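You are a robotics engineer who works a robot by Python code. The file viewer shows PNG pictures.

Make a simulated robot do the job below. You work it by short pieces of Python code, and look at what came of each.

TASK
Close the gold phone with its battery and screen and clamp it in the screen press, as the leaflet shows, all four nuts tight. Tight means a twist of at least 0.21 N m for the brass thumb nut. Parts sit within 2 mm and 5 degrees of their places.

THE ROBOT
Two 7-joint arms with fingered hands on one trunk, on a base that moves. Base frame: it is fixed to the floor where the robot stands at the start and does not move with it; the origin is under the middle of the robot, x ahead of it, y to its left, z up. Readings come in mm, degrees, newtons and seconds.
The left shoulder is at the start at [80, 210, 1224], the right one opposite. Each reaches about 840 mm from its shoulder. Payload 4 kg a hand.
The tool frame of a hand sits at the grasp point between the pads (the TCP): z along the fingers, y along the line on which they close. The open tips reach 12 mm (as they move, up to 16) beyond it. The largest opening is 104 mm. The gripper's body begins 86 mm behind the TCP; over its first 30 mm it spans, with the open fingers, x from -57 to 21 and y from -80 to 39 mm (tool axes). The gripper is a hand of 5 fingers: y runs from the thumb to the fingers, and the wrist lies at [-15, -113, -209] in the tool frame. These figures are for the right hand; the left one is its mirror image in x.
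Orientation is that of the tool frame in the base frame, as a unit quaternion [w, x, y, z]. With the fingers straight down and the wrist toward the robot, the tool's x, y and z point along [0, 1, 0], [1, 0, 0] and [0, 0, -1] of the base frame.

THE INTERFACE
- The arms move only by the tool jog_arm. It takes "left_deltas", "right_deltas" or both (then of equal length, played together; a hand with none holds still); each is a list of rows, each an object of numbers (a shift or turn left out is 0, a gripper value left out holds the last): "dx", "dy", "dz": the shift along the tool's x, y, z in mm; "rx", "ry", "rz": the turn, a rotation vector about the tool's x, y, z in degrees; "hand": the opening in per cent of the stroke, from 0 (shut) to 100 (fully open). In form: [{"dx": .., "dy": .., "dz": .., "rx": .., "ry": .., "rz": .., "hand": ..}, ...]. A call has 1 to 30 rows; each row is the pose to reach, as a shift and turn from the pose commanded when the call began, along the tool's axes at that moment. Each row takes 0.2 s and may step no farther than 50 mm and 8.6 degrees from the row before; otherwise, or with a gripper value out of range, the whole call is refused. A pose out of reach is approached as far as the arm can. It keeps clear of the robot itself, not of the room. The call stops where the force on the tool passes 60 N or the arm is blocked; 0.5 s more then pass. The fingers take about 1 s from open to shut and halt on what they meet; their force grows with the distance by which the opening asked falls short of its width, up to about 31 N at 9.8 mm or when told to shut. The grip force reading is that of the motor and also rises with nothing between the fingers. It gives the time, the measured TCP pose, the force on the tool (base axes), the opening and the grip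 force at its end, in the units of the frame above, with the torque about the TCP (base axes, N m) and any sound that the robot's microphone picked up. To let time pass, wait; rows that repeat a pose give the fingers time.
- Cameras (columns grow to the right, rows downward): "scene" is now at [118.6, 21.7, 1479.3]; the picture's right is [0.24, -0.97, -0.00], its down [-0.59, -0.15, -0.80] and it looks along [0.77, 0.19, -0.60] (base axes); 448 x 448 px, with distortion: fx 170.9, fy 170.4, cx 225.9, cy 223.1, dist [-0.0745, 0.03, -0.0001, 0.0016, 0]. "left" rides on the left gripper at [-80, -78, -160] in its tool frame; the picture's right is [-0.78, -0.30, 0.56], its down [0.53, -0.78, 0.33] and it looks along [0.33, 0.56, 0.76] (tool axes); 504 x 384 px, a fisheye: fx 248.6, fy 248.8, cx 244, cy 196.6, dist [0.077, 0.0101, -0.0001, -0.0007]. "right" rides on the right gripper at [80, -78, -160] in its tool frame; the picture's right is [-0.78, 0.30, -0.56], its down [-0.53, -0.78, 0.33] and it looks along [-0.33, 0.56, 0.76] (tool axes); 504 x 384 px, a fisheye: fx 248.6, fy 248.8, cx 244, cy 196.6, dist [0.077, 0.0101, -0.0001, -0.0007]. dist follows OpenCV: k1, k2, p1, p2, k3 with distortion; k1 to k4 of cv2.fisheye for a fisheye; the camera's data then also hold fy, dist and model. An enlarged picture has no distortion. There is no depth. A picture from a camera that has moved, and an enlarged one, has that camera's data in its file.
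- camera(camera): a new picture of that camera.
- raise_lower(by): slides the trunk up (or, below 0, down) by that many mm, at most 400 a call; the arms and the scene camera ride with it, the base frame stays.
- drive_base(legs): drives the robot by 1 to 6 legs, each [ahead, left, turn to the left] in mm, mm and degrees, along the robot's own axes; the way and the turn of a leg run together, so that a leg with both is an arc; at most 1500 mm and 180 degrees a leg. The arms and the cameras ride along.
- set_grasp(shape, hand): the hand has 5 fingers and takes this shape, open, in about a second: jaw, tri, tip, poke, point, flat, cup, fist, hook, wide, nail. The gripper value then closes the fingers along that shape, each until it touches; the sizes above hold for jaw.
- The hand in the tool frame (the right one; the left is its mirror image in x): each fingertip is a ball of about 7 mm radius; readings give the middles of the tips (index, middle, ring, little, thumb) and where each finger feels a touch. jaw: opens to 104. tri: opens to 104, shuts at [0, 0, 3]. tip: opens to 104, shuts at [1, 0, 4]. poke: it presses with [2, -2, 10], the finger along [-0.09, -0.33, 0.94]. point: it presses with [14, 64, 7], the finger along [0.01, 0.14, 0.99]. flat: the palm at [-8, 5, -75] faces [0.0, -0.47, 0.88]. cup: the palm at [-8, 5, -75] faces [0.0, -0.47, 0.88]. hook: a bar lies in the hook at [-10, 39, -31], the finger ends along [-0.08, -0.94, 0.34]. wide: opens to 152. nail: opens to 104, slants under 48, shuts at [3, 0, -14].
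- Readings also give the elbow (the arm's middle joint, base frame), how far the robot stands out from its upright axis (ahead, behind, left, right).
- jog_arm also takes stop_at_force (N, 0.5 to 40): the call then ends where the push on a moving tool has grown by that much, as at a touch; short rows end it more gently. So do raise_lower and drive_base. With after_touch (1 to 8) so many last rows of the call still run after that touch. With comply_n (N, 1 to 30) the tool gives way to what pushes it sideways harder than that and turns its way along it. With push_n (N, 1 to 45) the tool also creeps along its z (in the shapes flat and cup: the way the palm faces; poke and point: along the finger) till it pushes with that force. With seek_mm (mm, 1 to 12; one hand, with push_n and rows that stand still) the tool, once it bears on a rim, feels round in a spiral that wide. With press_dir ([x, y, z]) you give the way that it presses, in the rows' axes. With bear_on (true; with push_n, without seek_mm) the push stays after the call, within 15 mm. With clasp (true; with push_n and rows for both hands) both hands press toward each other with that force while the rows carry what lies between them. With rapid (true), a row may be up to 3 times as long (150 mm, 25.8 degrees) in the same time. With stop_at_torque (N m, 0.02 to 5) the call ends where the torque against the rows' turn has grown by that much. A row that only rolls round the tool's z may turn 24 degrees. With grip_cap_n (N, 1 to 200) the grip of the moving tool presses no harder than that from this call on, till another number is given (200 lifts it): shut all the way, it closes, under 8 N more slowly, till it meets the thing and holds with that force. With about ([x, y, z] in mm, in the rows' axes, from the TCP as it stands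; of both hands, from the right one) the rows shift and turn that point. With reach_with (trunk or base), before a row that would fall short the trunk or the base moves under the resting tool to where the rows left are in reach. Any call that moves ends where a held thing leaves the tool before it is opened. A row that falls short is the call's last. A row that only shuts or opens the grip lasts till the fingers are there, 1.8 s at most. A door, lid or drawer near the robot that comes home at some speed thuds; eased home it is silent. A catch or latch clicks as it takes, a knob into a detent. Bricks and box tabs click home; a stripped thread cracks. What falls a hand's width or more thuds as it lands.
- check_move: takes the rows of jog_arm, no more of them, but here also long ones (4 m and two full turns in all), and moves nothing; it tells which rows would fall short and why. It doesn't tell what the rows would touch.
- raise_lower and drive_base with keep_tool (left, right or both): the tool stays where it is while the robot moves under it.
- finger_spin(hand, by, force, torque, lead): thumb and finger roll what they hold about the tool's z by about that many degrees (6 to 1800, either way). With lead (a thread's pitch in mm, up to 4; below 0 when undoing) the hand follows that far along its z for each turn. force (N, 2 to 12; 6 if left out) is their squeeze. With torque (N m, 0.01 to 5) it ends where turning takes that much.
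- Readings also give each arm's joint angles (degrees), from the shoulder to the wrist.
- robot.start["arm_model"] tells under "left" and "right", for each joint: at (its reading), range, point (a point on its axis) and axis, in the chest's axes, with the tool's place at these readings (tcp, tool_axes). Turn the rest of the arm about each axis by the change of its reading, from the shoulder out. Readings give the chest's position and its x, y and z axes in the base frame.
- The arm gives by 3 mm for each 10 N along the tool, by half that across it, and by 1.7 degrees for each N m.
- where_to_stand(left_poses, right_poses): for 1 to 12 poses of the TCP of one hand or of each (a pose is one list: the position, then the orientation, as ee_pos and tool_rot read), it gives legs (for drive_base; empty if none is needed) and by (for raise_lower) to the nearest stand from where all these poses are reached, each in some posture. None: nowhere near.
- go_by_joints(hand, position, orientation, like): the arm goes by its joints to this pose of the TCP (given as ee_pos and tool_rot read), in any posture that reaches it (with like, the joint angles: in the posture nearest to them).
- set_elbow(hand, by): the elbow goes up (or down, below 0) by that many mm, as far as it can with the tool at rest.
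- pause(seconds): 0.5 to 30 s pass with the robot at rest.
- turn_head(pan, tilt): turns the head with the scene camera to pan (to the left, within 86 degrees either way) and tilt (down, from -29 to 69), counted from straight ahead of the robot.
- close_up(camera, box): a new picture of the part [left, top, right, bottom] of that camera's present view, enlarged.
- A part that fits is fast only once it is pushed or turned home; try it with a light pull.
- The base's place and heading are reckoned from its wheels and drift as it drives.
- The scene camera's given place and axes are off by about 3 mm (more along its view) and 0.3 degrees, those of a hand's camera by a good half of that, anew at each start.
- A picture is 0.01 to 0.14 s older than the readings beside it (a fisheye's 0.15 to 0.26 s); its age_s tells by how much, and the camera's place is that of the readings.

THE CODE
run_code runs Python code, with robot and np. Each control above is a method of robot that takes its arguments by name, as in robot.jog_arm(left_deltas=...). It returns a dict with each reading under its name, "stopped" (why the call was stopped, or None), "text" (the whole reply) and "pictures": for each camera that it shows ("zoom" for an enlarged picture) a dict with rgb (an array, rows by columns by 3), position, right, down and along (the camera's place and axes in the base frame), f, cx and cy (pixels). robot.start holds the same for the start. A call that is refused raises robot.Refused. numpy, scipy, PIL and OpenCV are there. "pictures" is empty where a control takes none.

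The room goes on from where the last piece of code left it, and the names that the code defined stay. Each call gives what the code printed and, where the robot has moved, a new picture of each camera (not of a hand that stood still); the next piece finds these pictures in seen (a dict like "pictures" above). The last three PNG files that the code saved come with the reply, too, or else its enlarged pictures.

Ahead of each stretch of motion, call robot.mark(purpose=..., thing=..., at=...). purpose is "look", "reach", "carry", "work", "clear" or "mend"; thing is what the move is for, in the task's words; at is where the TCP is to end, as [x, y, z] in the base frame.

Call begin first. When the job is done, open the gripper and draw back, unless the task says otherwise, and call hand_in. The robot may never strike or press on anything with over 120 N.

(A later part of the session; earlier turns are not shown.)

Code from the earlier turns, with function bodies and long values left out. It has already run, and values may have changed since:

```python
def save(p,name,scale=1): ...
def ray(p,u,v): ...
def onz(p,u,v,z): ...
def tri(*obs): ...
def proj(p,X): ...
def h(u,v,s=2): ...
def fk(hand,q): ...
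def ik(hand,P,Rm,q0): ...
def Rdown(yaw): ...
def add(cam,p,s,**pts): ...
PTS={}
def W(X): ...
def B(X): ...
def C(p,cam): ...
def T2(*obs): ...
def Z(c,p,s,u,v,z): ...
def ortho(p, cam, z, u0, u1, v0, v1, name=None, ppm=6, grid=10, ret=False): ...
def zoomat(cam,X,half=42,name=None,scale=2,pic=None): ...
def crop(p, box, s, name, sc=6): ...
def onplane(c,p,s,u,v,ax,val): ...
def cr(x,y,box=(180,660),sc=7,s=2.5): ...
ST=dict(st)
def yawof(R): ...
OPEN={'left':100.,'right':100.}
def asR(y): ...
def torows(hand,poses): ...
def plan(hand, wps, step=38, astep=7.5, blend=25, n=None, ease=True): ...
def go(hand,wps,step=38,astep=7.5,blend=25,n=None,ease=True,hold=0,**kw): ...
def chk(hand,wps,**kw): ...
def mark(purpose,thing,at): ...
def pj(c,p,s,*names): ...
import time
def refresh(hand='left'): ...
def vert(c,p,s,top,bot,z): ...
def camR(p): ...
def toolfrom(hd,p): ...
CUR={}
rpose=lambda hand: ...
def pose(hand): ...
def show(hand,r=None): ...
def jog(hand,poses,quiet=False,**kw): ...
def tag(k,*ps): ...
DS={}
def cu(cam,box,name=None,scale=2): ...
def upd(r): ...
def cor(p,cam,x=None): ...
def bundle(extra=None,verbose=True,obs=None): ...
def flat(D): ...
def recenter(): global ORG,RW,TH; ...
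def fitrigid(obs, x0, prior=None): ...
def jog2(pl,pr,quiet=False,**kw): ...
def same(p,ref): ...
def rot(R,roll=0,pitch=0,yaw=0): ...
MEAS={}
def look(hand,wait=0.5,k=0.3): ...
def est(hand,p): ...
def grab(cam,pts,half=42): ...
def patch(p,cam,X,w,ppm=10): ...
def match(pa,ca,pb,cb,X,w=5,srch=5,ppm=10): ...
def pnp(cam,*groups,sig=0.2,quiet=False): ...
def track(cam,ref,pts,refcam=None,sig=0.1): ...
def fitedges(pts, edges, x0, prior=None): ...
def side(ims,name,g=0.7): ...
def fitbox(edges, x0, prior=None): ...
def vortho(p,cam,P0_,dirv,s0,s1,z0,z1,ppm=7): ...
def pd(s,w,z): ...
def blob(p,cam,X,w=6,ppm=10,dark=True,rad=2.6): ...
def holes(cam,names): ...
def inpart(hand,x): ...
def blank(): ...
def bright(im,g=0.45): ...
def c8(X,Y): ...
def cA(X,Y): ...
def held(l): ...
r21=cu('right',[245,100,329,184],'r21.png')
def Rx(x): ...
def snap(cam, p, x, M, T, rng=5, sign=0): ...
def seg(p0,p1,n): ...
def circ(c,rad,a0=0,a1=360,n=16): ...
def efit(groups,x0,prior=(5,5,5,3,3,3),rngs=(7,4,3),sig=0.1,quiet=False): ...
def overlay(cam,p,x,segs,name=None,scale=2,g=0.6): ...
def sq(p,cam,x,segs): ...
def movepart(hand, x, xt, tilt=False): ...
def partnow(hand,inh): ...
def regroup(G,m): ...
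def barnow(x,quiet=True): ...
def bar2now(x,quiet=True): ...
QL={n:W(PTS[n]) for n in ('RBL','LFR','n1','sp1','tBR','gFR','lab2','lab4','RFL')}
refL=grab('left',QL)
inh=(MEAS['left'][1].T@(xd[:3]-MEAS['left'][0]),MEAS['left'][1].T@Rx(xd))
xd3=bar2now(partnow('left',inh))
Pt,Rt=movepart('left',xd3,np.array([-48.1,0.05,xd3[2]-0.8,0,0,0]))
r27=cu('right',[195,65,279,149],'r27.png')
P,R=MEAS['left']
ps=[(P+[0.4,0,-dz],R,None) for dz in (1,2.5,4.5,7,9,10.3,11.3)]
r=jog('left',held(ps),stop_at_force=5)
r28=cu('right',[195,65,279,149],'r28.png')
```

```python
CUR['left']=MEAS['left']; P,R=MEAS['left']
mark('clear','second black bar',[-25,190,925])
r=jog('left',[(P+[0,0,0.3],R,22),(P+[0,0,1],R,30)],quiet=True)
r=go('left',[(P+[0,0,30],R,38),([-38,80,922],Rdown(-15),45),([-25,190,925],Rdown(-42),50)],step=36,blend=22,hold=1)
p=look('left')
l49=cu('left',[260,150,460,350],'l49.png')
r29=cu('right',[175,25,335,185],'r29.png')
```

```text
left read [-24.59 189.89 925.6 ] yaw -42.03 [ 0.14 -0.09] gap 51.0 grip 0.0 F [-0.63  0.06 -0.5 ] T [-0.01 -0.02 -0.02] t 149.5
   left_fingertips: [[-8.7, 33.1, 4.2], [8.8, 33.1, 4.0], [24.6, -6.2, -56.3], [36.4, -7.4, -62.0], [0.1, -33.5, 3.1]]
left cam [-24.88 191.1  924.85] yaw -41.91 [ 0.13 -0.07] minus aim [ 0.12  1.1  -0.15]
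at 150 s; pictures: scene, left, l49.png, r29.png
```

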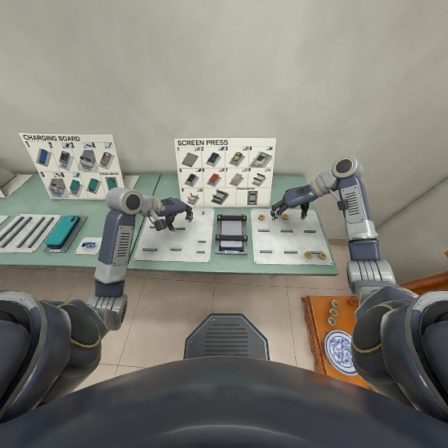

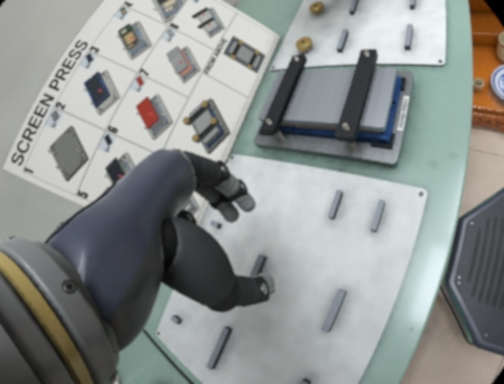

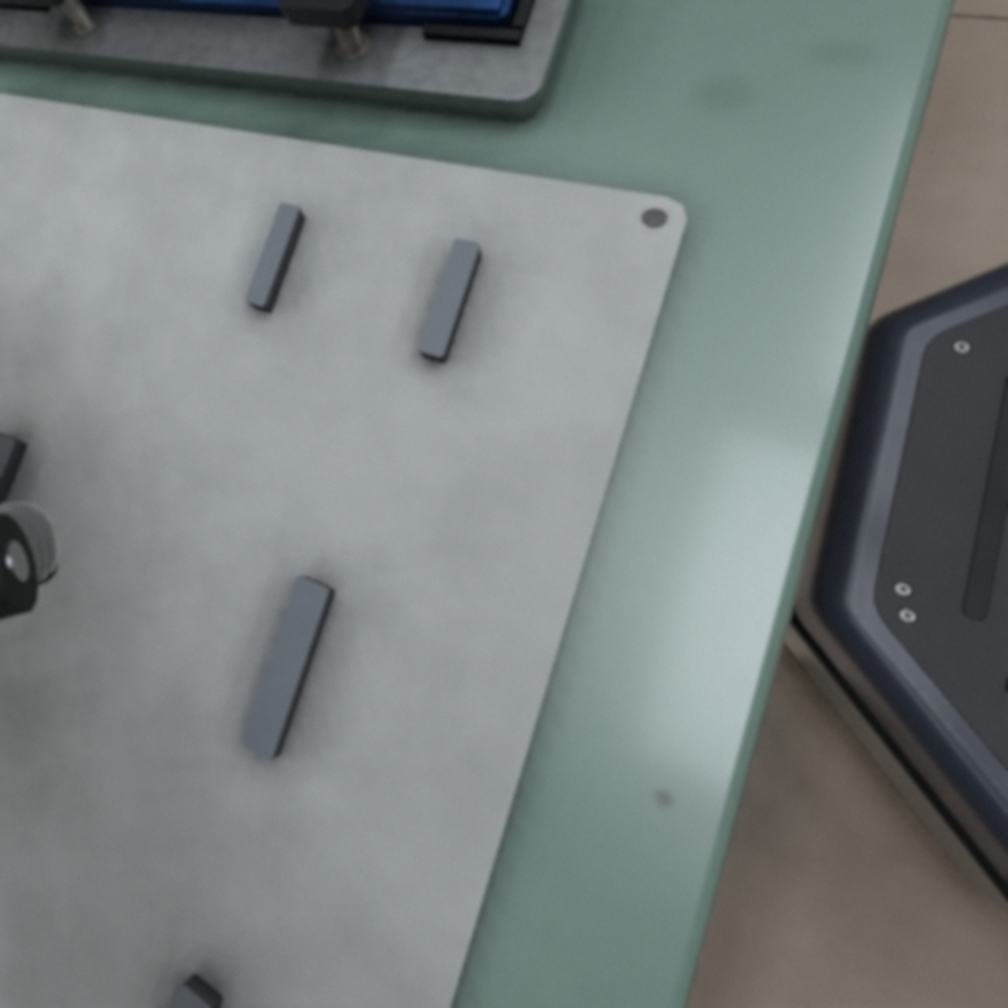

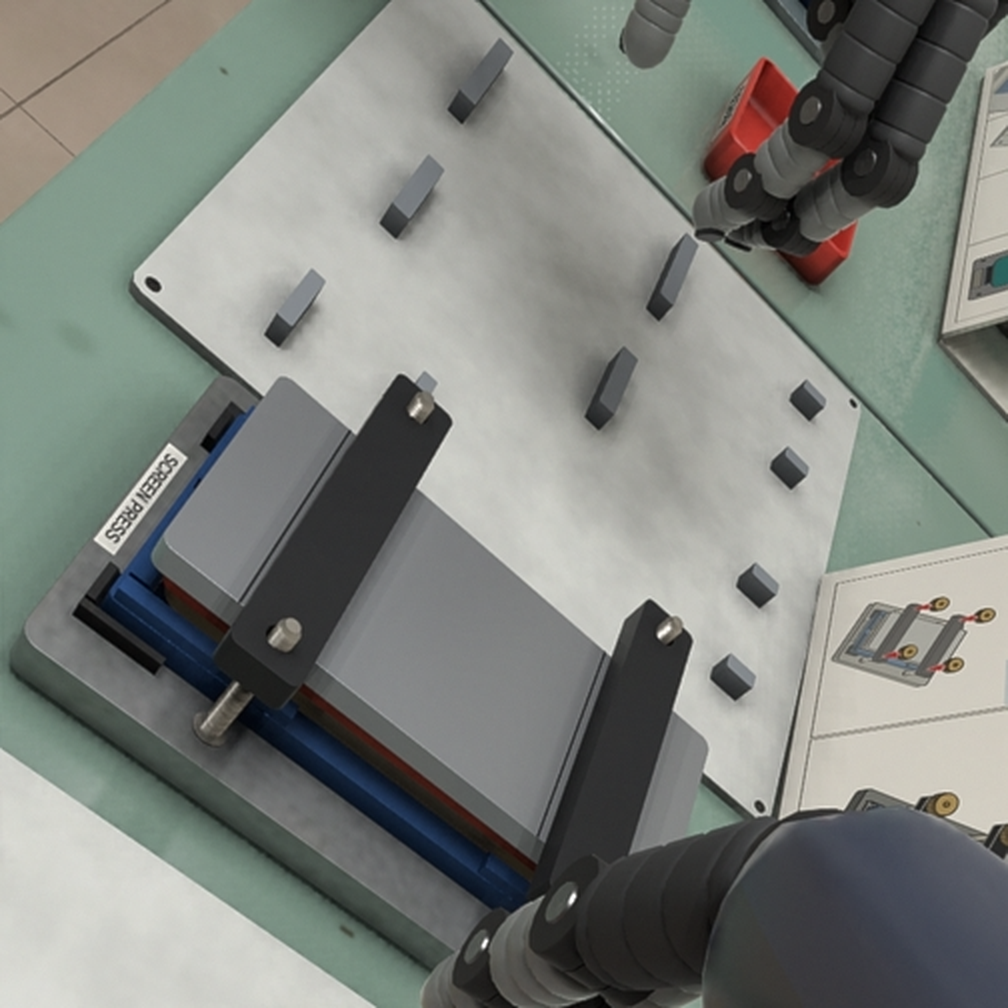

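```python
l50=cu('left',[250,30,420,200],'l50.png')
l51=cu('left',[265,0,349,84],'l51.png')
r30=zoomat('right',W(PTS['n1']),name='r30.png')
```

```text
at 150 s; pictures: l50.png, l51.png, r30.png
```

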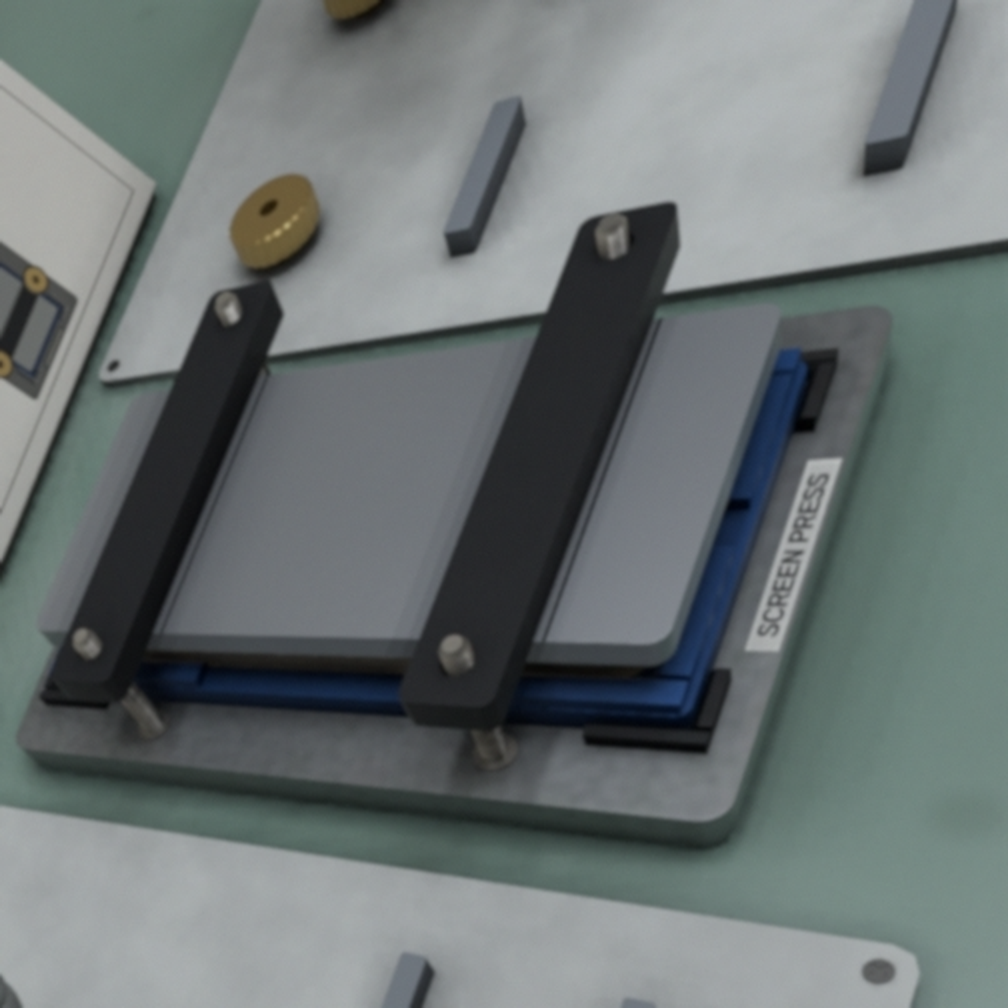

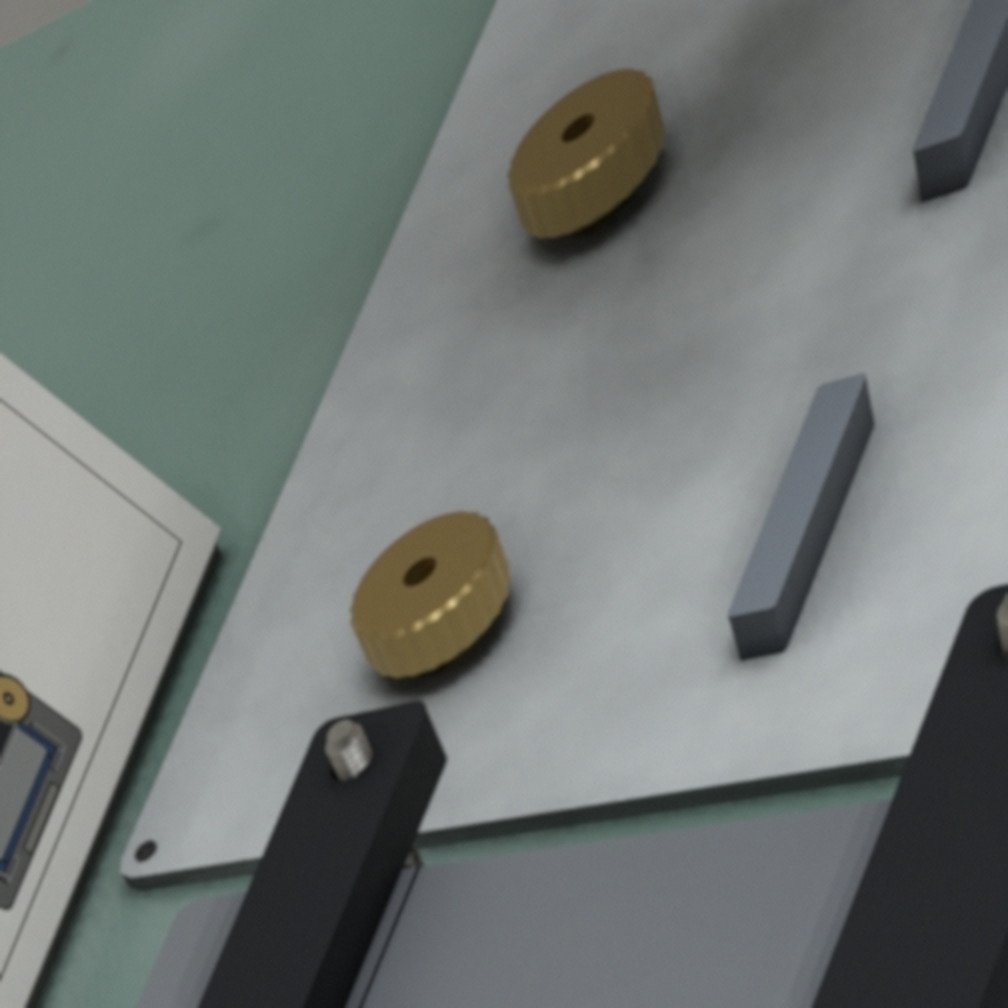

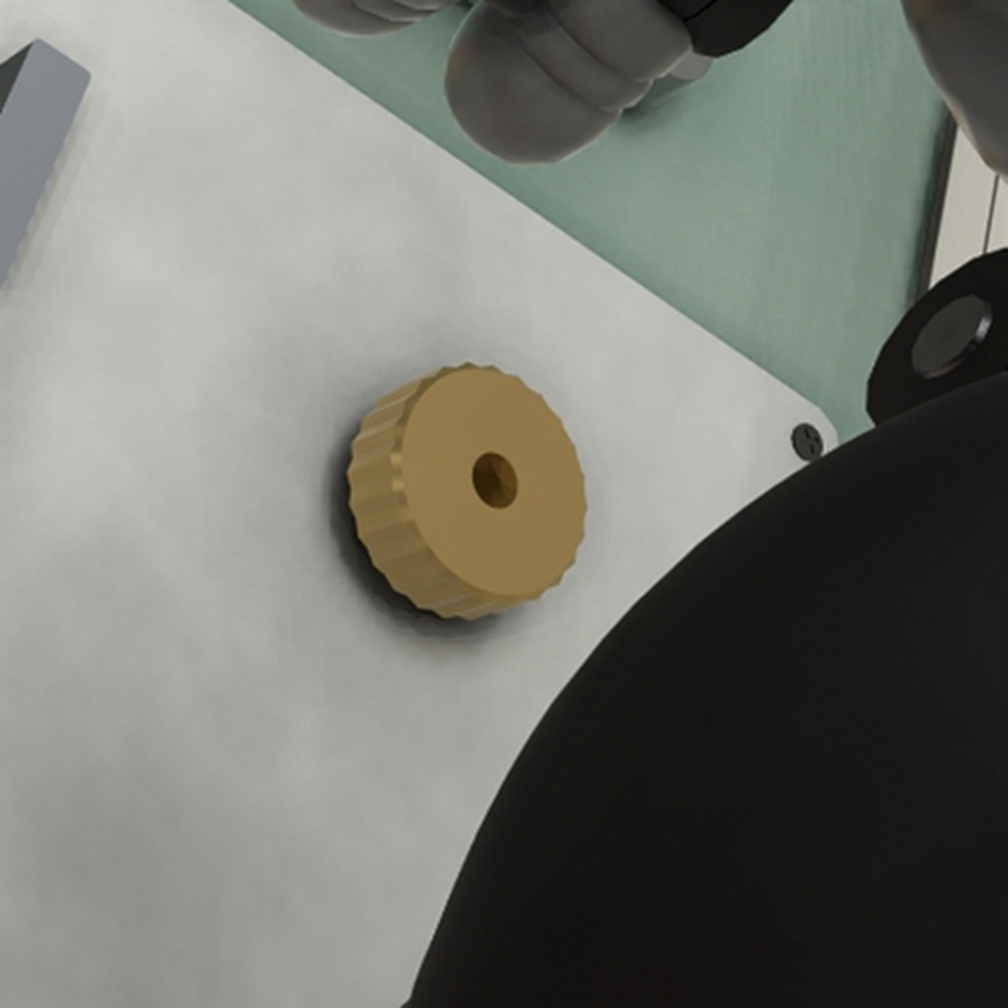

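```python
pnp('left',(l50,2,{'LFR':(878,971),'tBL':(81,637),'tFL':(454,644),'tFR':(611,222),'bFL':(494,751),'bBL':(146,724),'lab1':(807,459),'lab2':(842,458),'lab3':(746,650),'lab4':(779,652)}),(l51,2,{'RBL':(146,851),'tBR':(343,730),'n2':(577,127)}))
est('left',l50)
gs=holes('right',['LFR','LBR','LBL'])
pnp('right',(r29,2,{'tFL':(425,399),'tFR':(291,625),'bFR':(211,729),'lab1':(113,554),'lab2':(95,536),'lab3':(187,456),'lab4':(170,444),'gFR':(74,610),'sp1':(347,931)}),(r30,2,{'RBL':(807,441)}),*gs)
est('right',r29)
N1,e_=T2(('left',l51,2,419,571),('right',r30,2,495,480)); print('n1',N1,e_)
xn=np.r_[N1,0,0,0]
segs=[circ([0,0,0],3),circ([0,0,0],13,n=24),circ([0,0,-1],14,n=24),circ([0,0,-11],14,n=24),circ([0,0,-14.7],7,n=12)]
overlay('right',r30,xn,segs,'o1.png',g=.8); overlay('left',l51,xn,segs,'o2.png',g=.7)
```

```text
left pnp [ 0.28  1.4  -1.63  0.13  0.02  0.01] res [0.08 0.14 0.24 0.15 0.27 2.61 0.37 0.46 0.23 0.39 0.52 0.55 0.27]
left est [-26.34 192.05 925.51] yaw -41.99 aim [-25. 190. 925.]
LFR 139 LBR 99 LBL 94 right pnp [ 0.11  1.35 -0.19 -0.04  0.08  0.03] res [0.21 0.79 0.49 0.09 0.97 0.19 0.38 0.48 0.05 0.16 0.04 0.18 0.24]
right est [   9.12 -213.42  936.47] yaw 89.70 aim [  10. -210.  935.]
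n1 [  81.41 -134.65  839.92] [0.02, 0.02]
at 150 s; pictures: o1.png, o2.png
```

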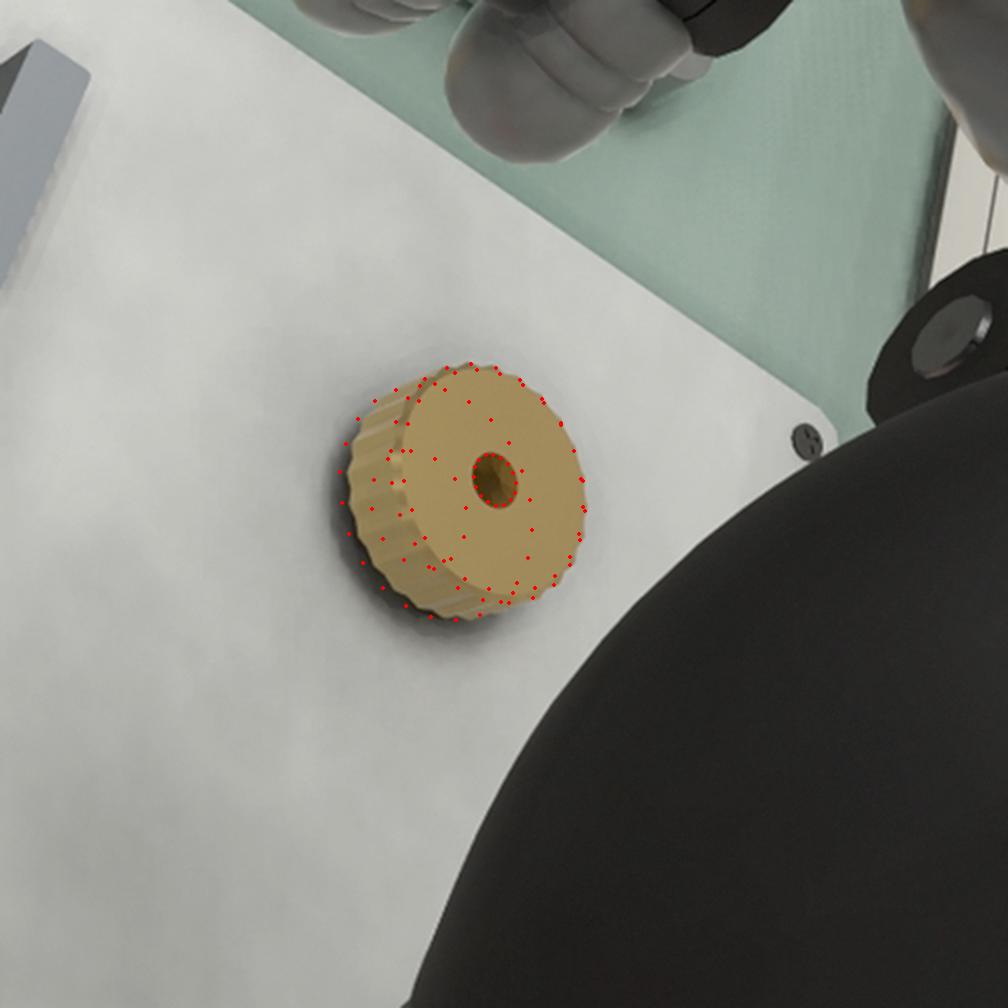

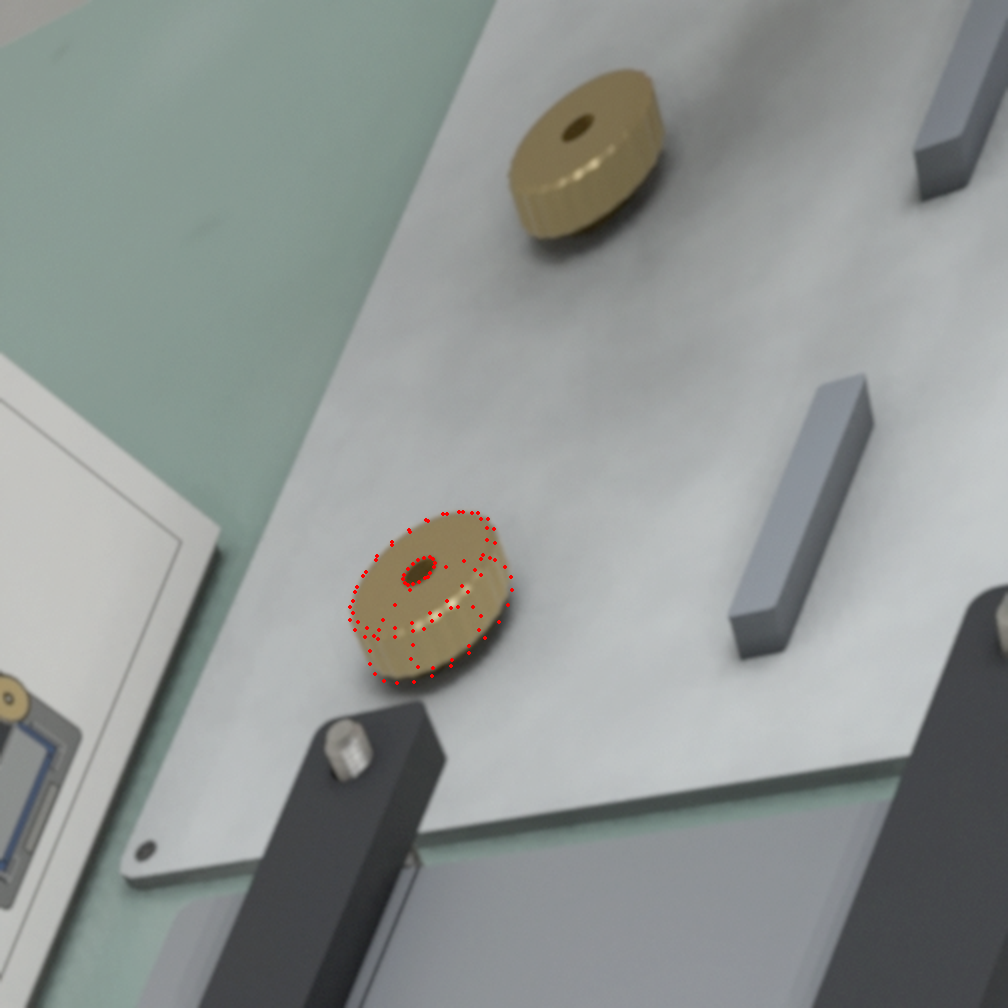

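```python
CUR['right']=MEAS['right']
mark('reach','first brass thumb nut',[81.4,-134.7,839])
r=upd(robot.set_grasp(shape='tip',hand='right')); OPEN['right']=100; show('right',r)
r=go('right',[([75,-141,885],Rdown(50),50),([81.4,-134.7,858],Rdown(45),40)],step=30,blend=20,hold=1)
p=look('right')
r31=cu('right',[140,130,340,330],'r31.png')
l52=cu('left',[265,0,349,84],'l52.png')
```

```text
right read [   9.93 -212.55  935.5 ] yaw 89.69 [-0.09  0.14] gap 98.3 grip 0.0 F [ 0.2   0.68 -0.4 ] T [ 0.   -0.04  0.  ] t 150.4
   right_fingertips: [[-0.4, 58.4, 3.3], [-8.6, -3.5, -42.1], [-25.0, -7.2, -54.4], [-35.4, -8.8, -62.2], [0.2, -60.1, 1.7]]
right read [  84.3  -131.51  859.  ] yaw 45.06 [-0.12  0.22] gap 38.0 grip 0.0 F [-0.01 -0.76  0.  ] T [0.01 0.02 0.01] t 152.7
   right_fingertips: [[0.4, 23.2, 4.4], [-9.3, -3.9, -48.1], [-24.7, -7.3, -56.5], [-36.7, -8.1, -61.8], [-0.5, -27.0, 3.3]]
right cam [  81.83 -132.05  858.75] yaw 45.07 [-0.13  0.19] minus aim [0.43 2.65 0.75]
at 153 s; pictures: scene, right, r31.png, l52.png
```

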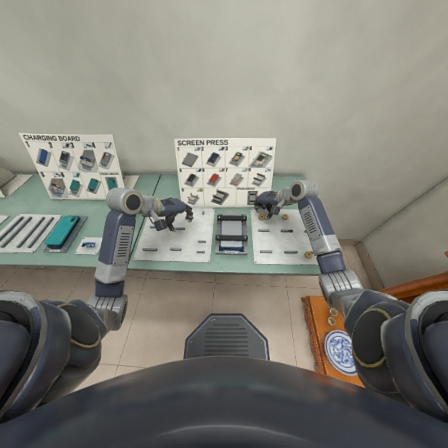

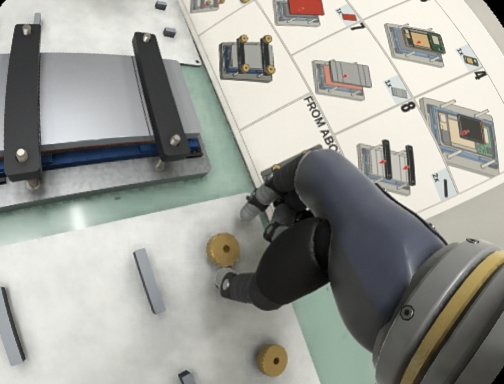

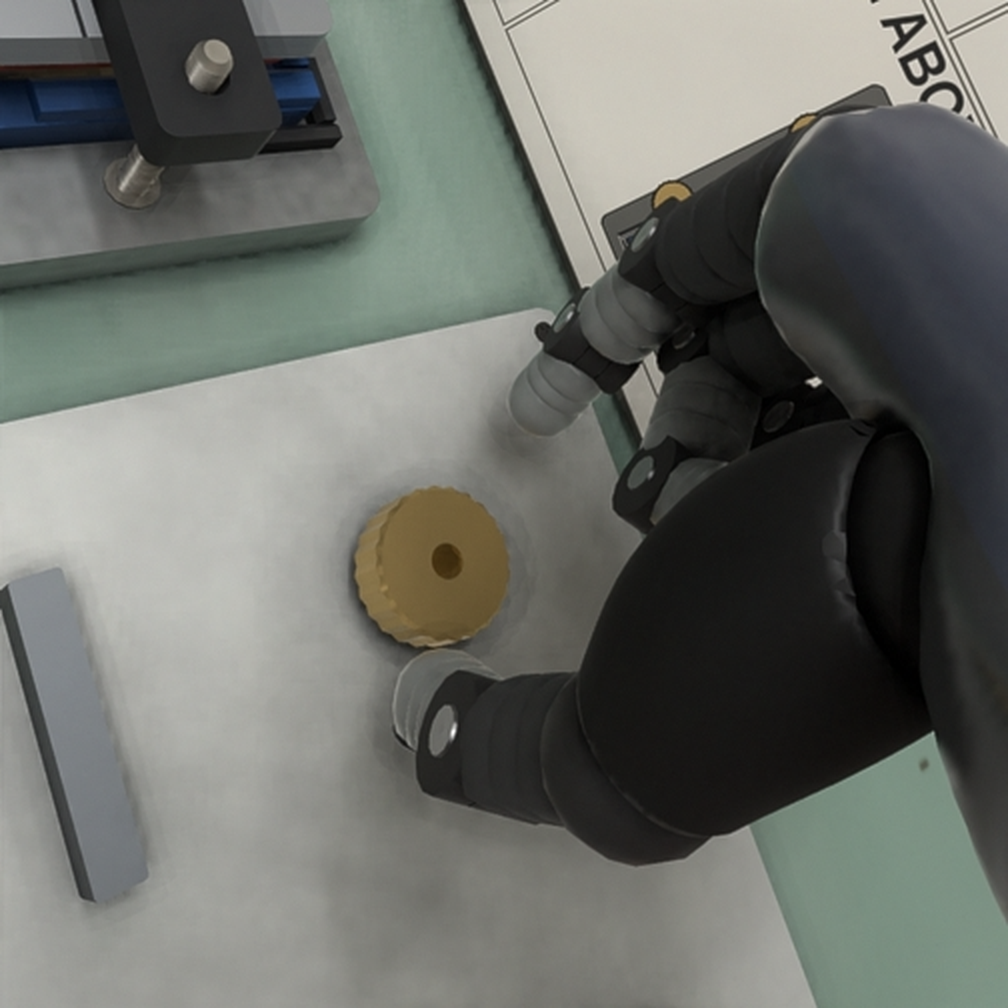

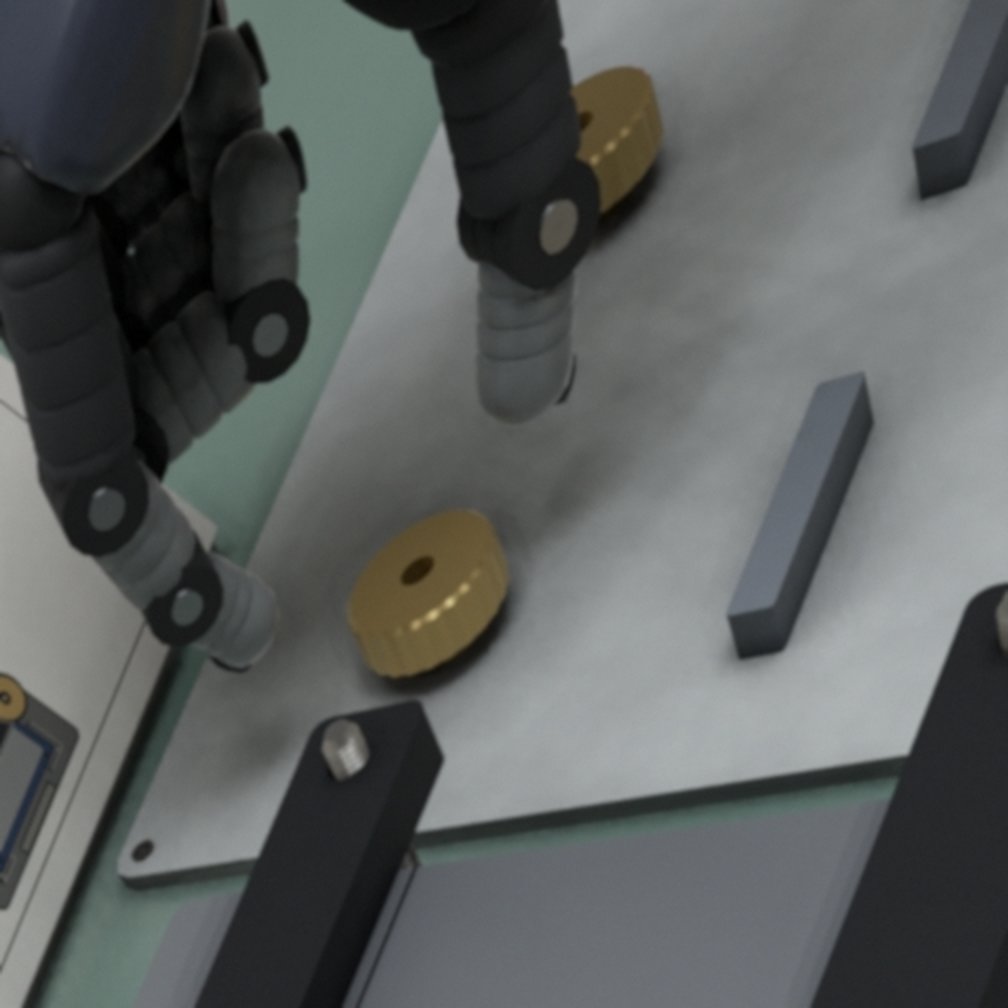

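```python
PTS['n1']=B(N1)
QR={n:W(PTS[n]) for n in ('tBR','tBL','tFR','LBR','n1','n2','bBR','bFR')}
refR=grab('right',QR)
gs=[]
for n,rad in (('n2',2.8),('LBR',2.6)):
    uv,q=blob(refR[n],'right',W(PTS[n]),w=8,rad=rad); print(n,q); gs.append((refR[n],1,{n:uv}))
pnp('right',(r31,2,{'tBR':(214,52),'bBR':(132,182),'n1':(446,561)}),*gs)
est('right',r31)
QS={'LFR':W(PTS['LFR']),'RBL':W(PTS['RBL']),'lab2':W(PTS['lab2']),'lab4':W(PTS['lab4']),'gFL':W(PTS['gFL']),'LBR':W(PTS['LBR']),'RFL':W(PTS['RFL']),'k':np.array([-45,112,833.5]),'cBL':np.array([98,62,835])}
pnp('left',(l52,2,{'RBL':(142,851),'tBR':(340,729),'n1':(417,570)}),*holes('left',['LFR','LBR','RFL']))
refS=grab('left',QS)
P,R=MEAS['right']
for nm,i,uvr,uvl in (('index',0,(538,408),(247,632)),('thumb',4,(437,692),(513,388))):
    X,e_=T2(('right',r31,2,*uvr),('left',l52,2,*uvl)); print(nm,X,e_,'tool',R.T@(X-P),ST['right_fingertips'][i])
print('nut in tool',R.T@(N1-P))
blank()
```

```text
n2 0.0
LBR 95.3608169555664
right pnp [ 1.48  0.9   0.37  0.01  0.01 -0.  ] res [0.42 0.23 0.4  5.62 0.09]
right est [  83.09 -133.3   859.02] yaw 45.08 aim [  81.4 -134.7  858. ]
LFR 68 LBR 92 RFL 107 left pnp [ 0.17 -1.4  -0.98  0.1   0.02  0.  ] res [0.35 0.72 0.06 0.07 0.1  0.08]
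index [ 104.02 -114.13  851.97] [0.04, 0.04] tool [-1.31 28.35  7.08] [0.4, 23.2, 4.4]
thumb [  63.55 -153.42  854.4 ] [0.66, 0.66] tool [ -0.39 -28.04   4.59] [-0.5, -27.0, 3.3]
nut in tool [ 0.16 -2.16 19.1 ]
at 153 s; pictures: z.png
```

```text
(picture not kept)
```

```python
pnp('right',(r31,2,{'tBR':(214,52),'bBR':(132,182),'n1':(446,561)}),gs[1]); est('right',r31)
P,R=MEAS['right']; print('nut in tool',R.T@(N1-P))
CUR['right']=MEAS['right']
Rt=Rdown(45); Pt=N1-Rt@np.array([0,-1.2,-1.0])
r=go('right',[(Pt,Rt,38)],n=3,hold=1,stop_at_force=5)
time.sleep(.4)
track('right',{k:v for k,v in refR.items()},QR)
P,R=MEAS['right']; print('nut in tool',R.T@(N1-P))
blank()
```

```text
right pnp [ 1.49  0.8   0.69  0.03  0.01 -0.02] res [0.37 0.37 0.19 0.1 ]
right est [  83.33 -133.12  858.82] yaw 45.10 aim [  81.4 -134.7  858. ]
nut in tool [ 0.2  -2.46 18.9 ]
right read [  81.4  -132.84  838.7 ] yaw 45.06 [ 0.09 -0.07] gap 40.6 grip 0.1 F [-0.74 -0.43  0.6 ] T [-0.01  0.02  0.01] t 153.9
   right_fingertips: [[0.6, 26.5, 3.2], [-8.8, -3.6, -47.6], [-25.7, -7.2, -54.5], [-36.7, -8.1, -61.8], [0.5, -27.6, 3.2]]
[('tBR', 0.99), ('tBL', 0.91), ('tFR', 0.99), ('LBR', 1.0), ('n1', 0.87), ('n2', 1.0), ('bBR', 0.93), ('bFR', 0.93)]
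right pnp [ 1.19 -0.   -0.45  0.06  0.08 -0.1 ] res [0.1  0.54 0.09 0.09 0.09 0.06 0.18 1.83]
right est [  80.43 -134.23  839.93] yaw 45.17 aim [  82.26 -133.81  838.92]
nut in tool [-0.99  0.39  0.01]
at 154 s; pictures: scene, right, z.png
```

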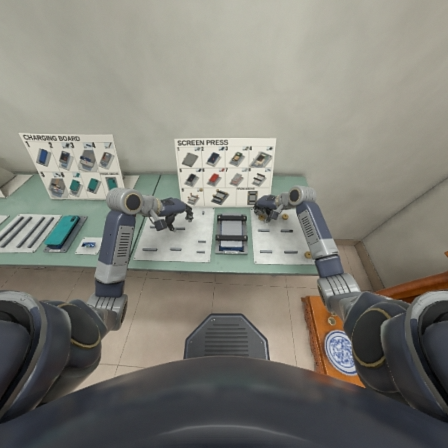

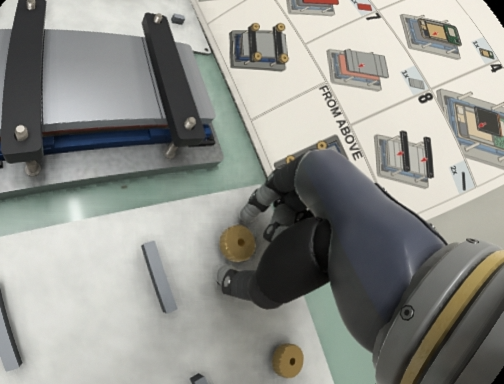

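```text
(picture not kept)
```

```python
CUR['right']=MEAS['right']; P,R=MEAS['right']
Pt=P+R@np.array([-0.8,0.6,0.7])
r=jog('right',[(Pt,R,34),(Pt,R,0),(Pt,R,0)],grip_cap_n=12)
time.sleep(.4)
track('right',{k:v for k,v in refR.items() if k not in('n1','bFR')},QR)
r32=cu('right',[195,200,279,284],'r32.png')
track('left',refS,QS)
l53=cu('left',[265,0,349,84],'l53.png')
```

```text
right read [  81.18 -134.06  837.8 ] yaw 45.06 [ 0.19 -0.13] gap 21.0 grip 11.5 F [-0.32  0.26 -0.5 ] T [ 0.02 -0.01  0.01] t 156.0
   right_mean force: [0.31, 0.14, -0.37]
   right_fingertips: [[1.7, 17.7, 3.7], [-7.5, -3.0, -54.5], [-25.3, -7.2, -61.6], [-35.7, -8.4, -68.3], [0.7, -18.6, 2.9]]
   right_touch: [[-0.6, 13.3, 4.1], -, -, -, [0.7, -13.6, 3.0]]
[('tBR', 0.98), ('tBL', 0.9), ('tFR', 0.99), ('LBR', 1.0), ('n2', 1.0), ('bBR', 0.93)]
right pnp [ 1.21  0.16  0.05  0.09  0.07 -0.09] res [0.11 0.61 0.18 0.08 0.15 0.2 ]
right est [  81.51 -134.69  837.25] yaw 45.14 aim [  81.42 -134.37  839.23]
[('LFR', 1.0), ('RBL', 1.0), ('lab2', 1.0), ('lab4', 1.0), ('gFL', 1.0), ('LBR', 1.0), ('RFL', 1.0), ('k', 1.0), ('cBL', 1.0)]
left pnp [ 0.29 -1.52 -0.96  0.08  0.01  0.01] res [0.05 0.04 0.04 0.04 0.06 0.05 0.04 0.1  0.06]
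left est [-25.99 190.79 924.83] yaw -41.97 aim [-25. 190. 925.]
at 156 s; pictures: scene, right, r32.png, l53.png
```

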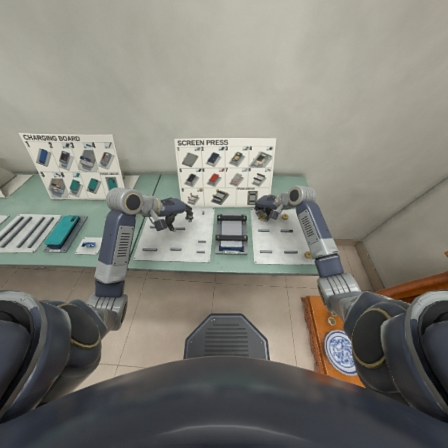

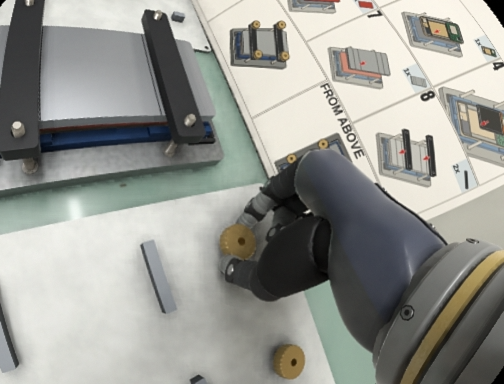

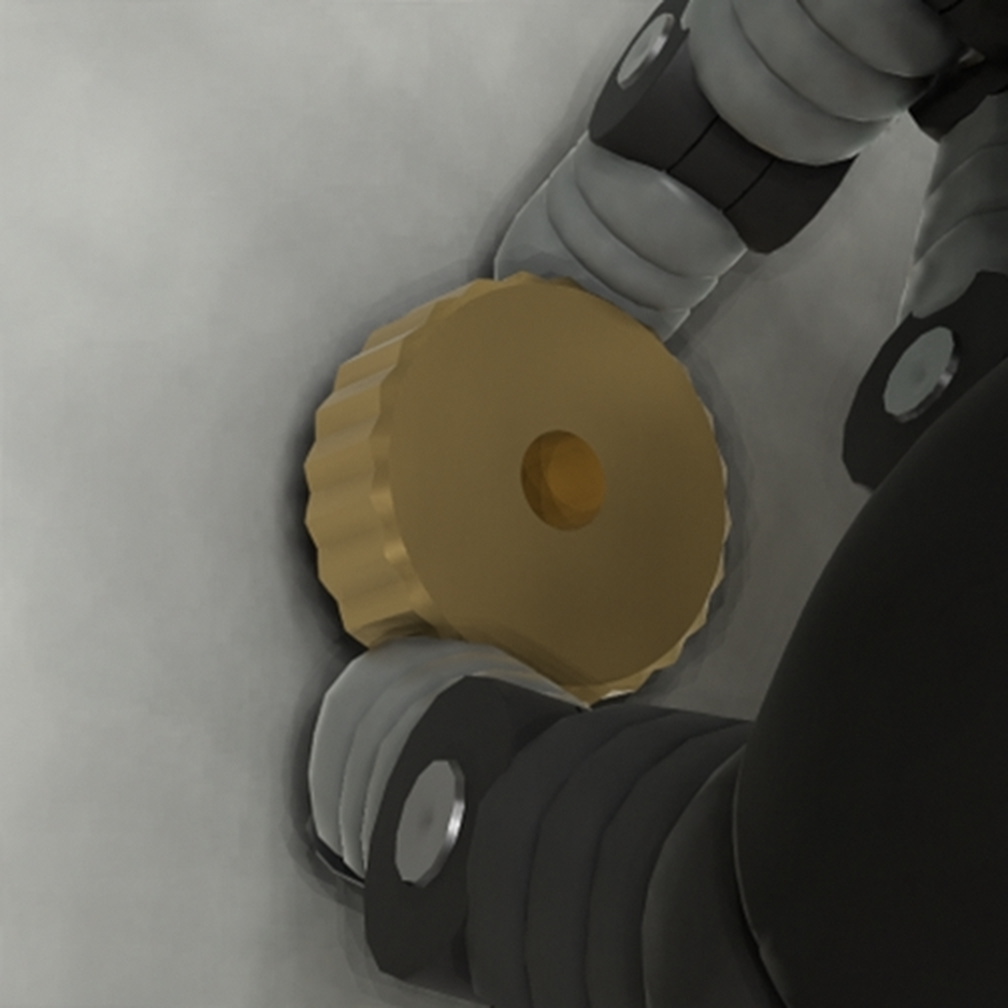

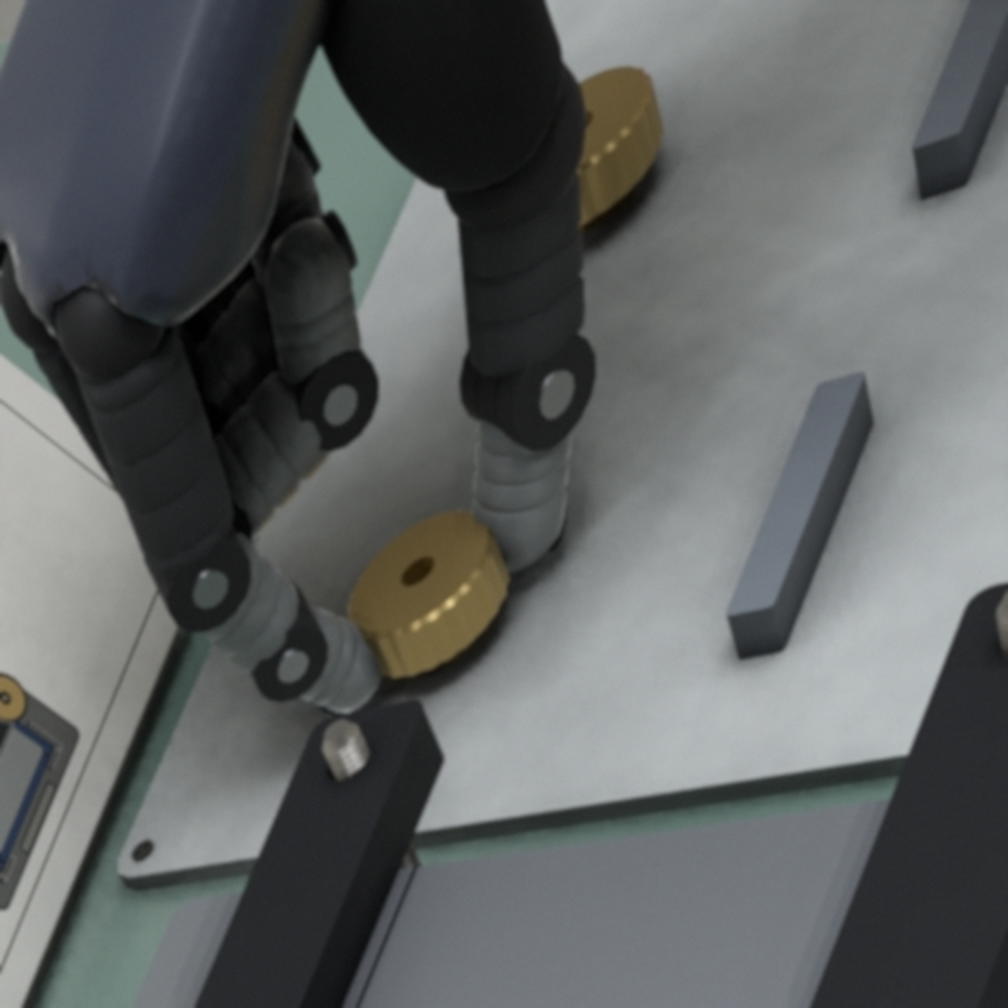

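```python
P,R=MEAS['right']; N1b,e_=T2(('left',l53,2,418,571),('right',r32,2,564,480)); print(N1b,e_)
nin=R.T@(N1b-P); print('nut in tool',nin)
CUR['right']=MEAS['right']
SBR=np.array([48.05,-53.0,879.3])
mark('carry','first brass thumb nut',[48,-53,890])
r=go('right',[(P+[-2,3,30],Rdown(45),None),([62,-88,905],Rdown(45),None),([48.05,-53,904],Rdown(45),None),([48.05,-53,896],Rdown(45),None)],step=26,blend=16,hold=1)
p=look('right')
r33=cu('right',[195,200,279,284],'r33.png')
r34=cu('right',[20,60,320,360],'r34.png')
track('left',refS,QS)
l54=zoomat('left',[48,-53,885],name='l54.png')
```

```text
[  81.5  -134.86  839.62] [0.14, 0.14]
nut in tool [-0.13 -0.13 -2.37]
right read [ 52.   -53.62 896.5 ] yaw 45.17 [0.1  0.35] gap 20.6 grip 12.0 F [-0.14 -1.04 -0.9 ] T [0.03 0.01 0.  ] t 157.9
   right_fingertips: [[1.7, 17.7, 3.7], [-8.3, -1.0, -58.8], [-25.3, -3.6, -65.8], [-37.1, -6.2, -70.5], [0.6, -18.8, 3.3]]
   right_touch: [[0.2, 14.6, 4.0], -, -, -, [0.8, -12.6, 2.7]]
right cam [ 48.42 -53.41 896.06] yaw 44.96 [0.03 0.21] minus aim [ 0.37 -0.41  0.06]
[('LFR', 1.0), ('RBL', 0.99), ('lab2', 1.0), ('lab4', 1.0), ('gFL', 1.0), ('LBR', 1.0), ('RFL', 1.0), ('k', 1.0), ('cBL', 1.0)]
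left pnp [ 0.29 -1.39 -1.13  0.09  0.01  0.01] res [0.04 0.07 0.07 0.06 0.09 0.05 0.05 0.14 0.17]
left est [-25.99 190.94 924.82] yaw -41.97 aim [-25. 190. 925.]
at 158 s; pictures: scene, right, r33.png, r34.png, l54.png
```

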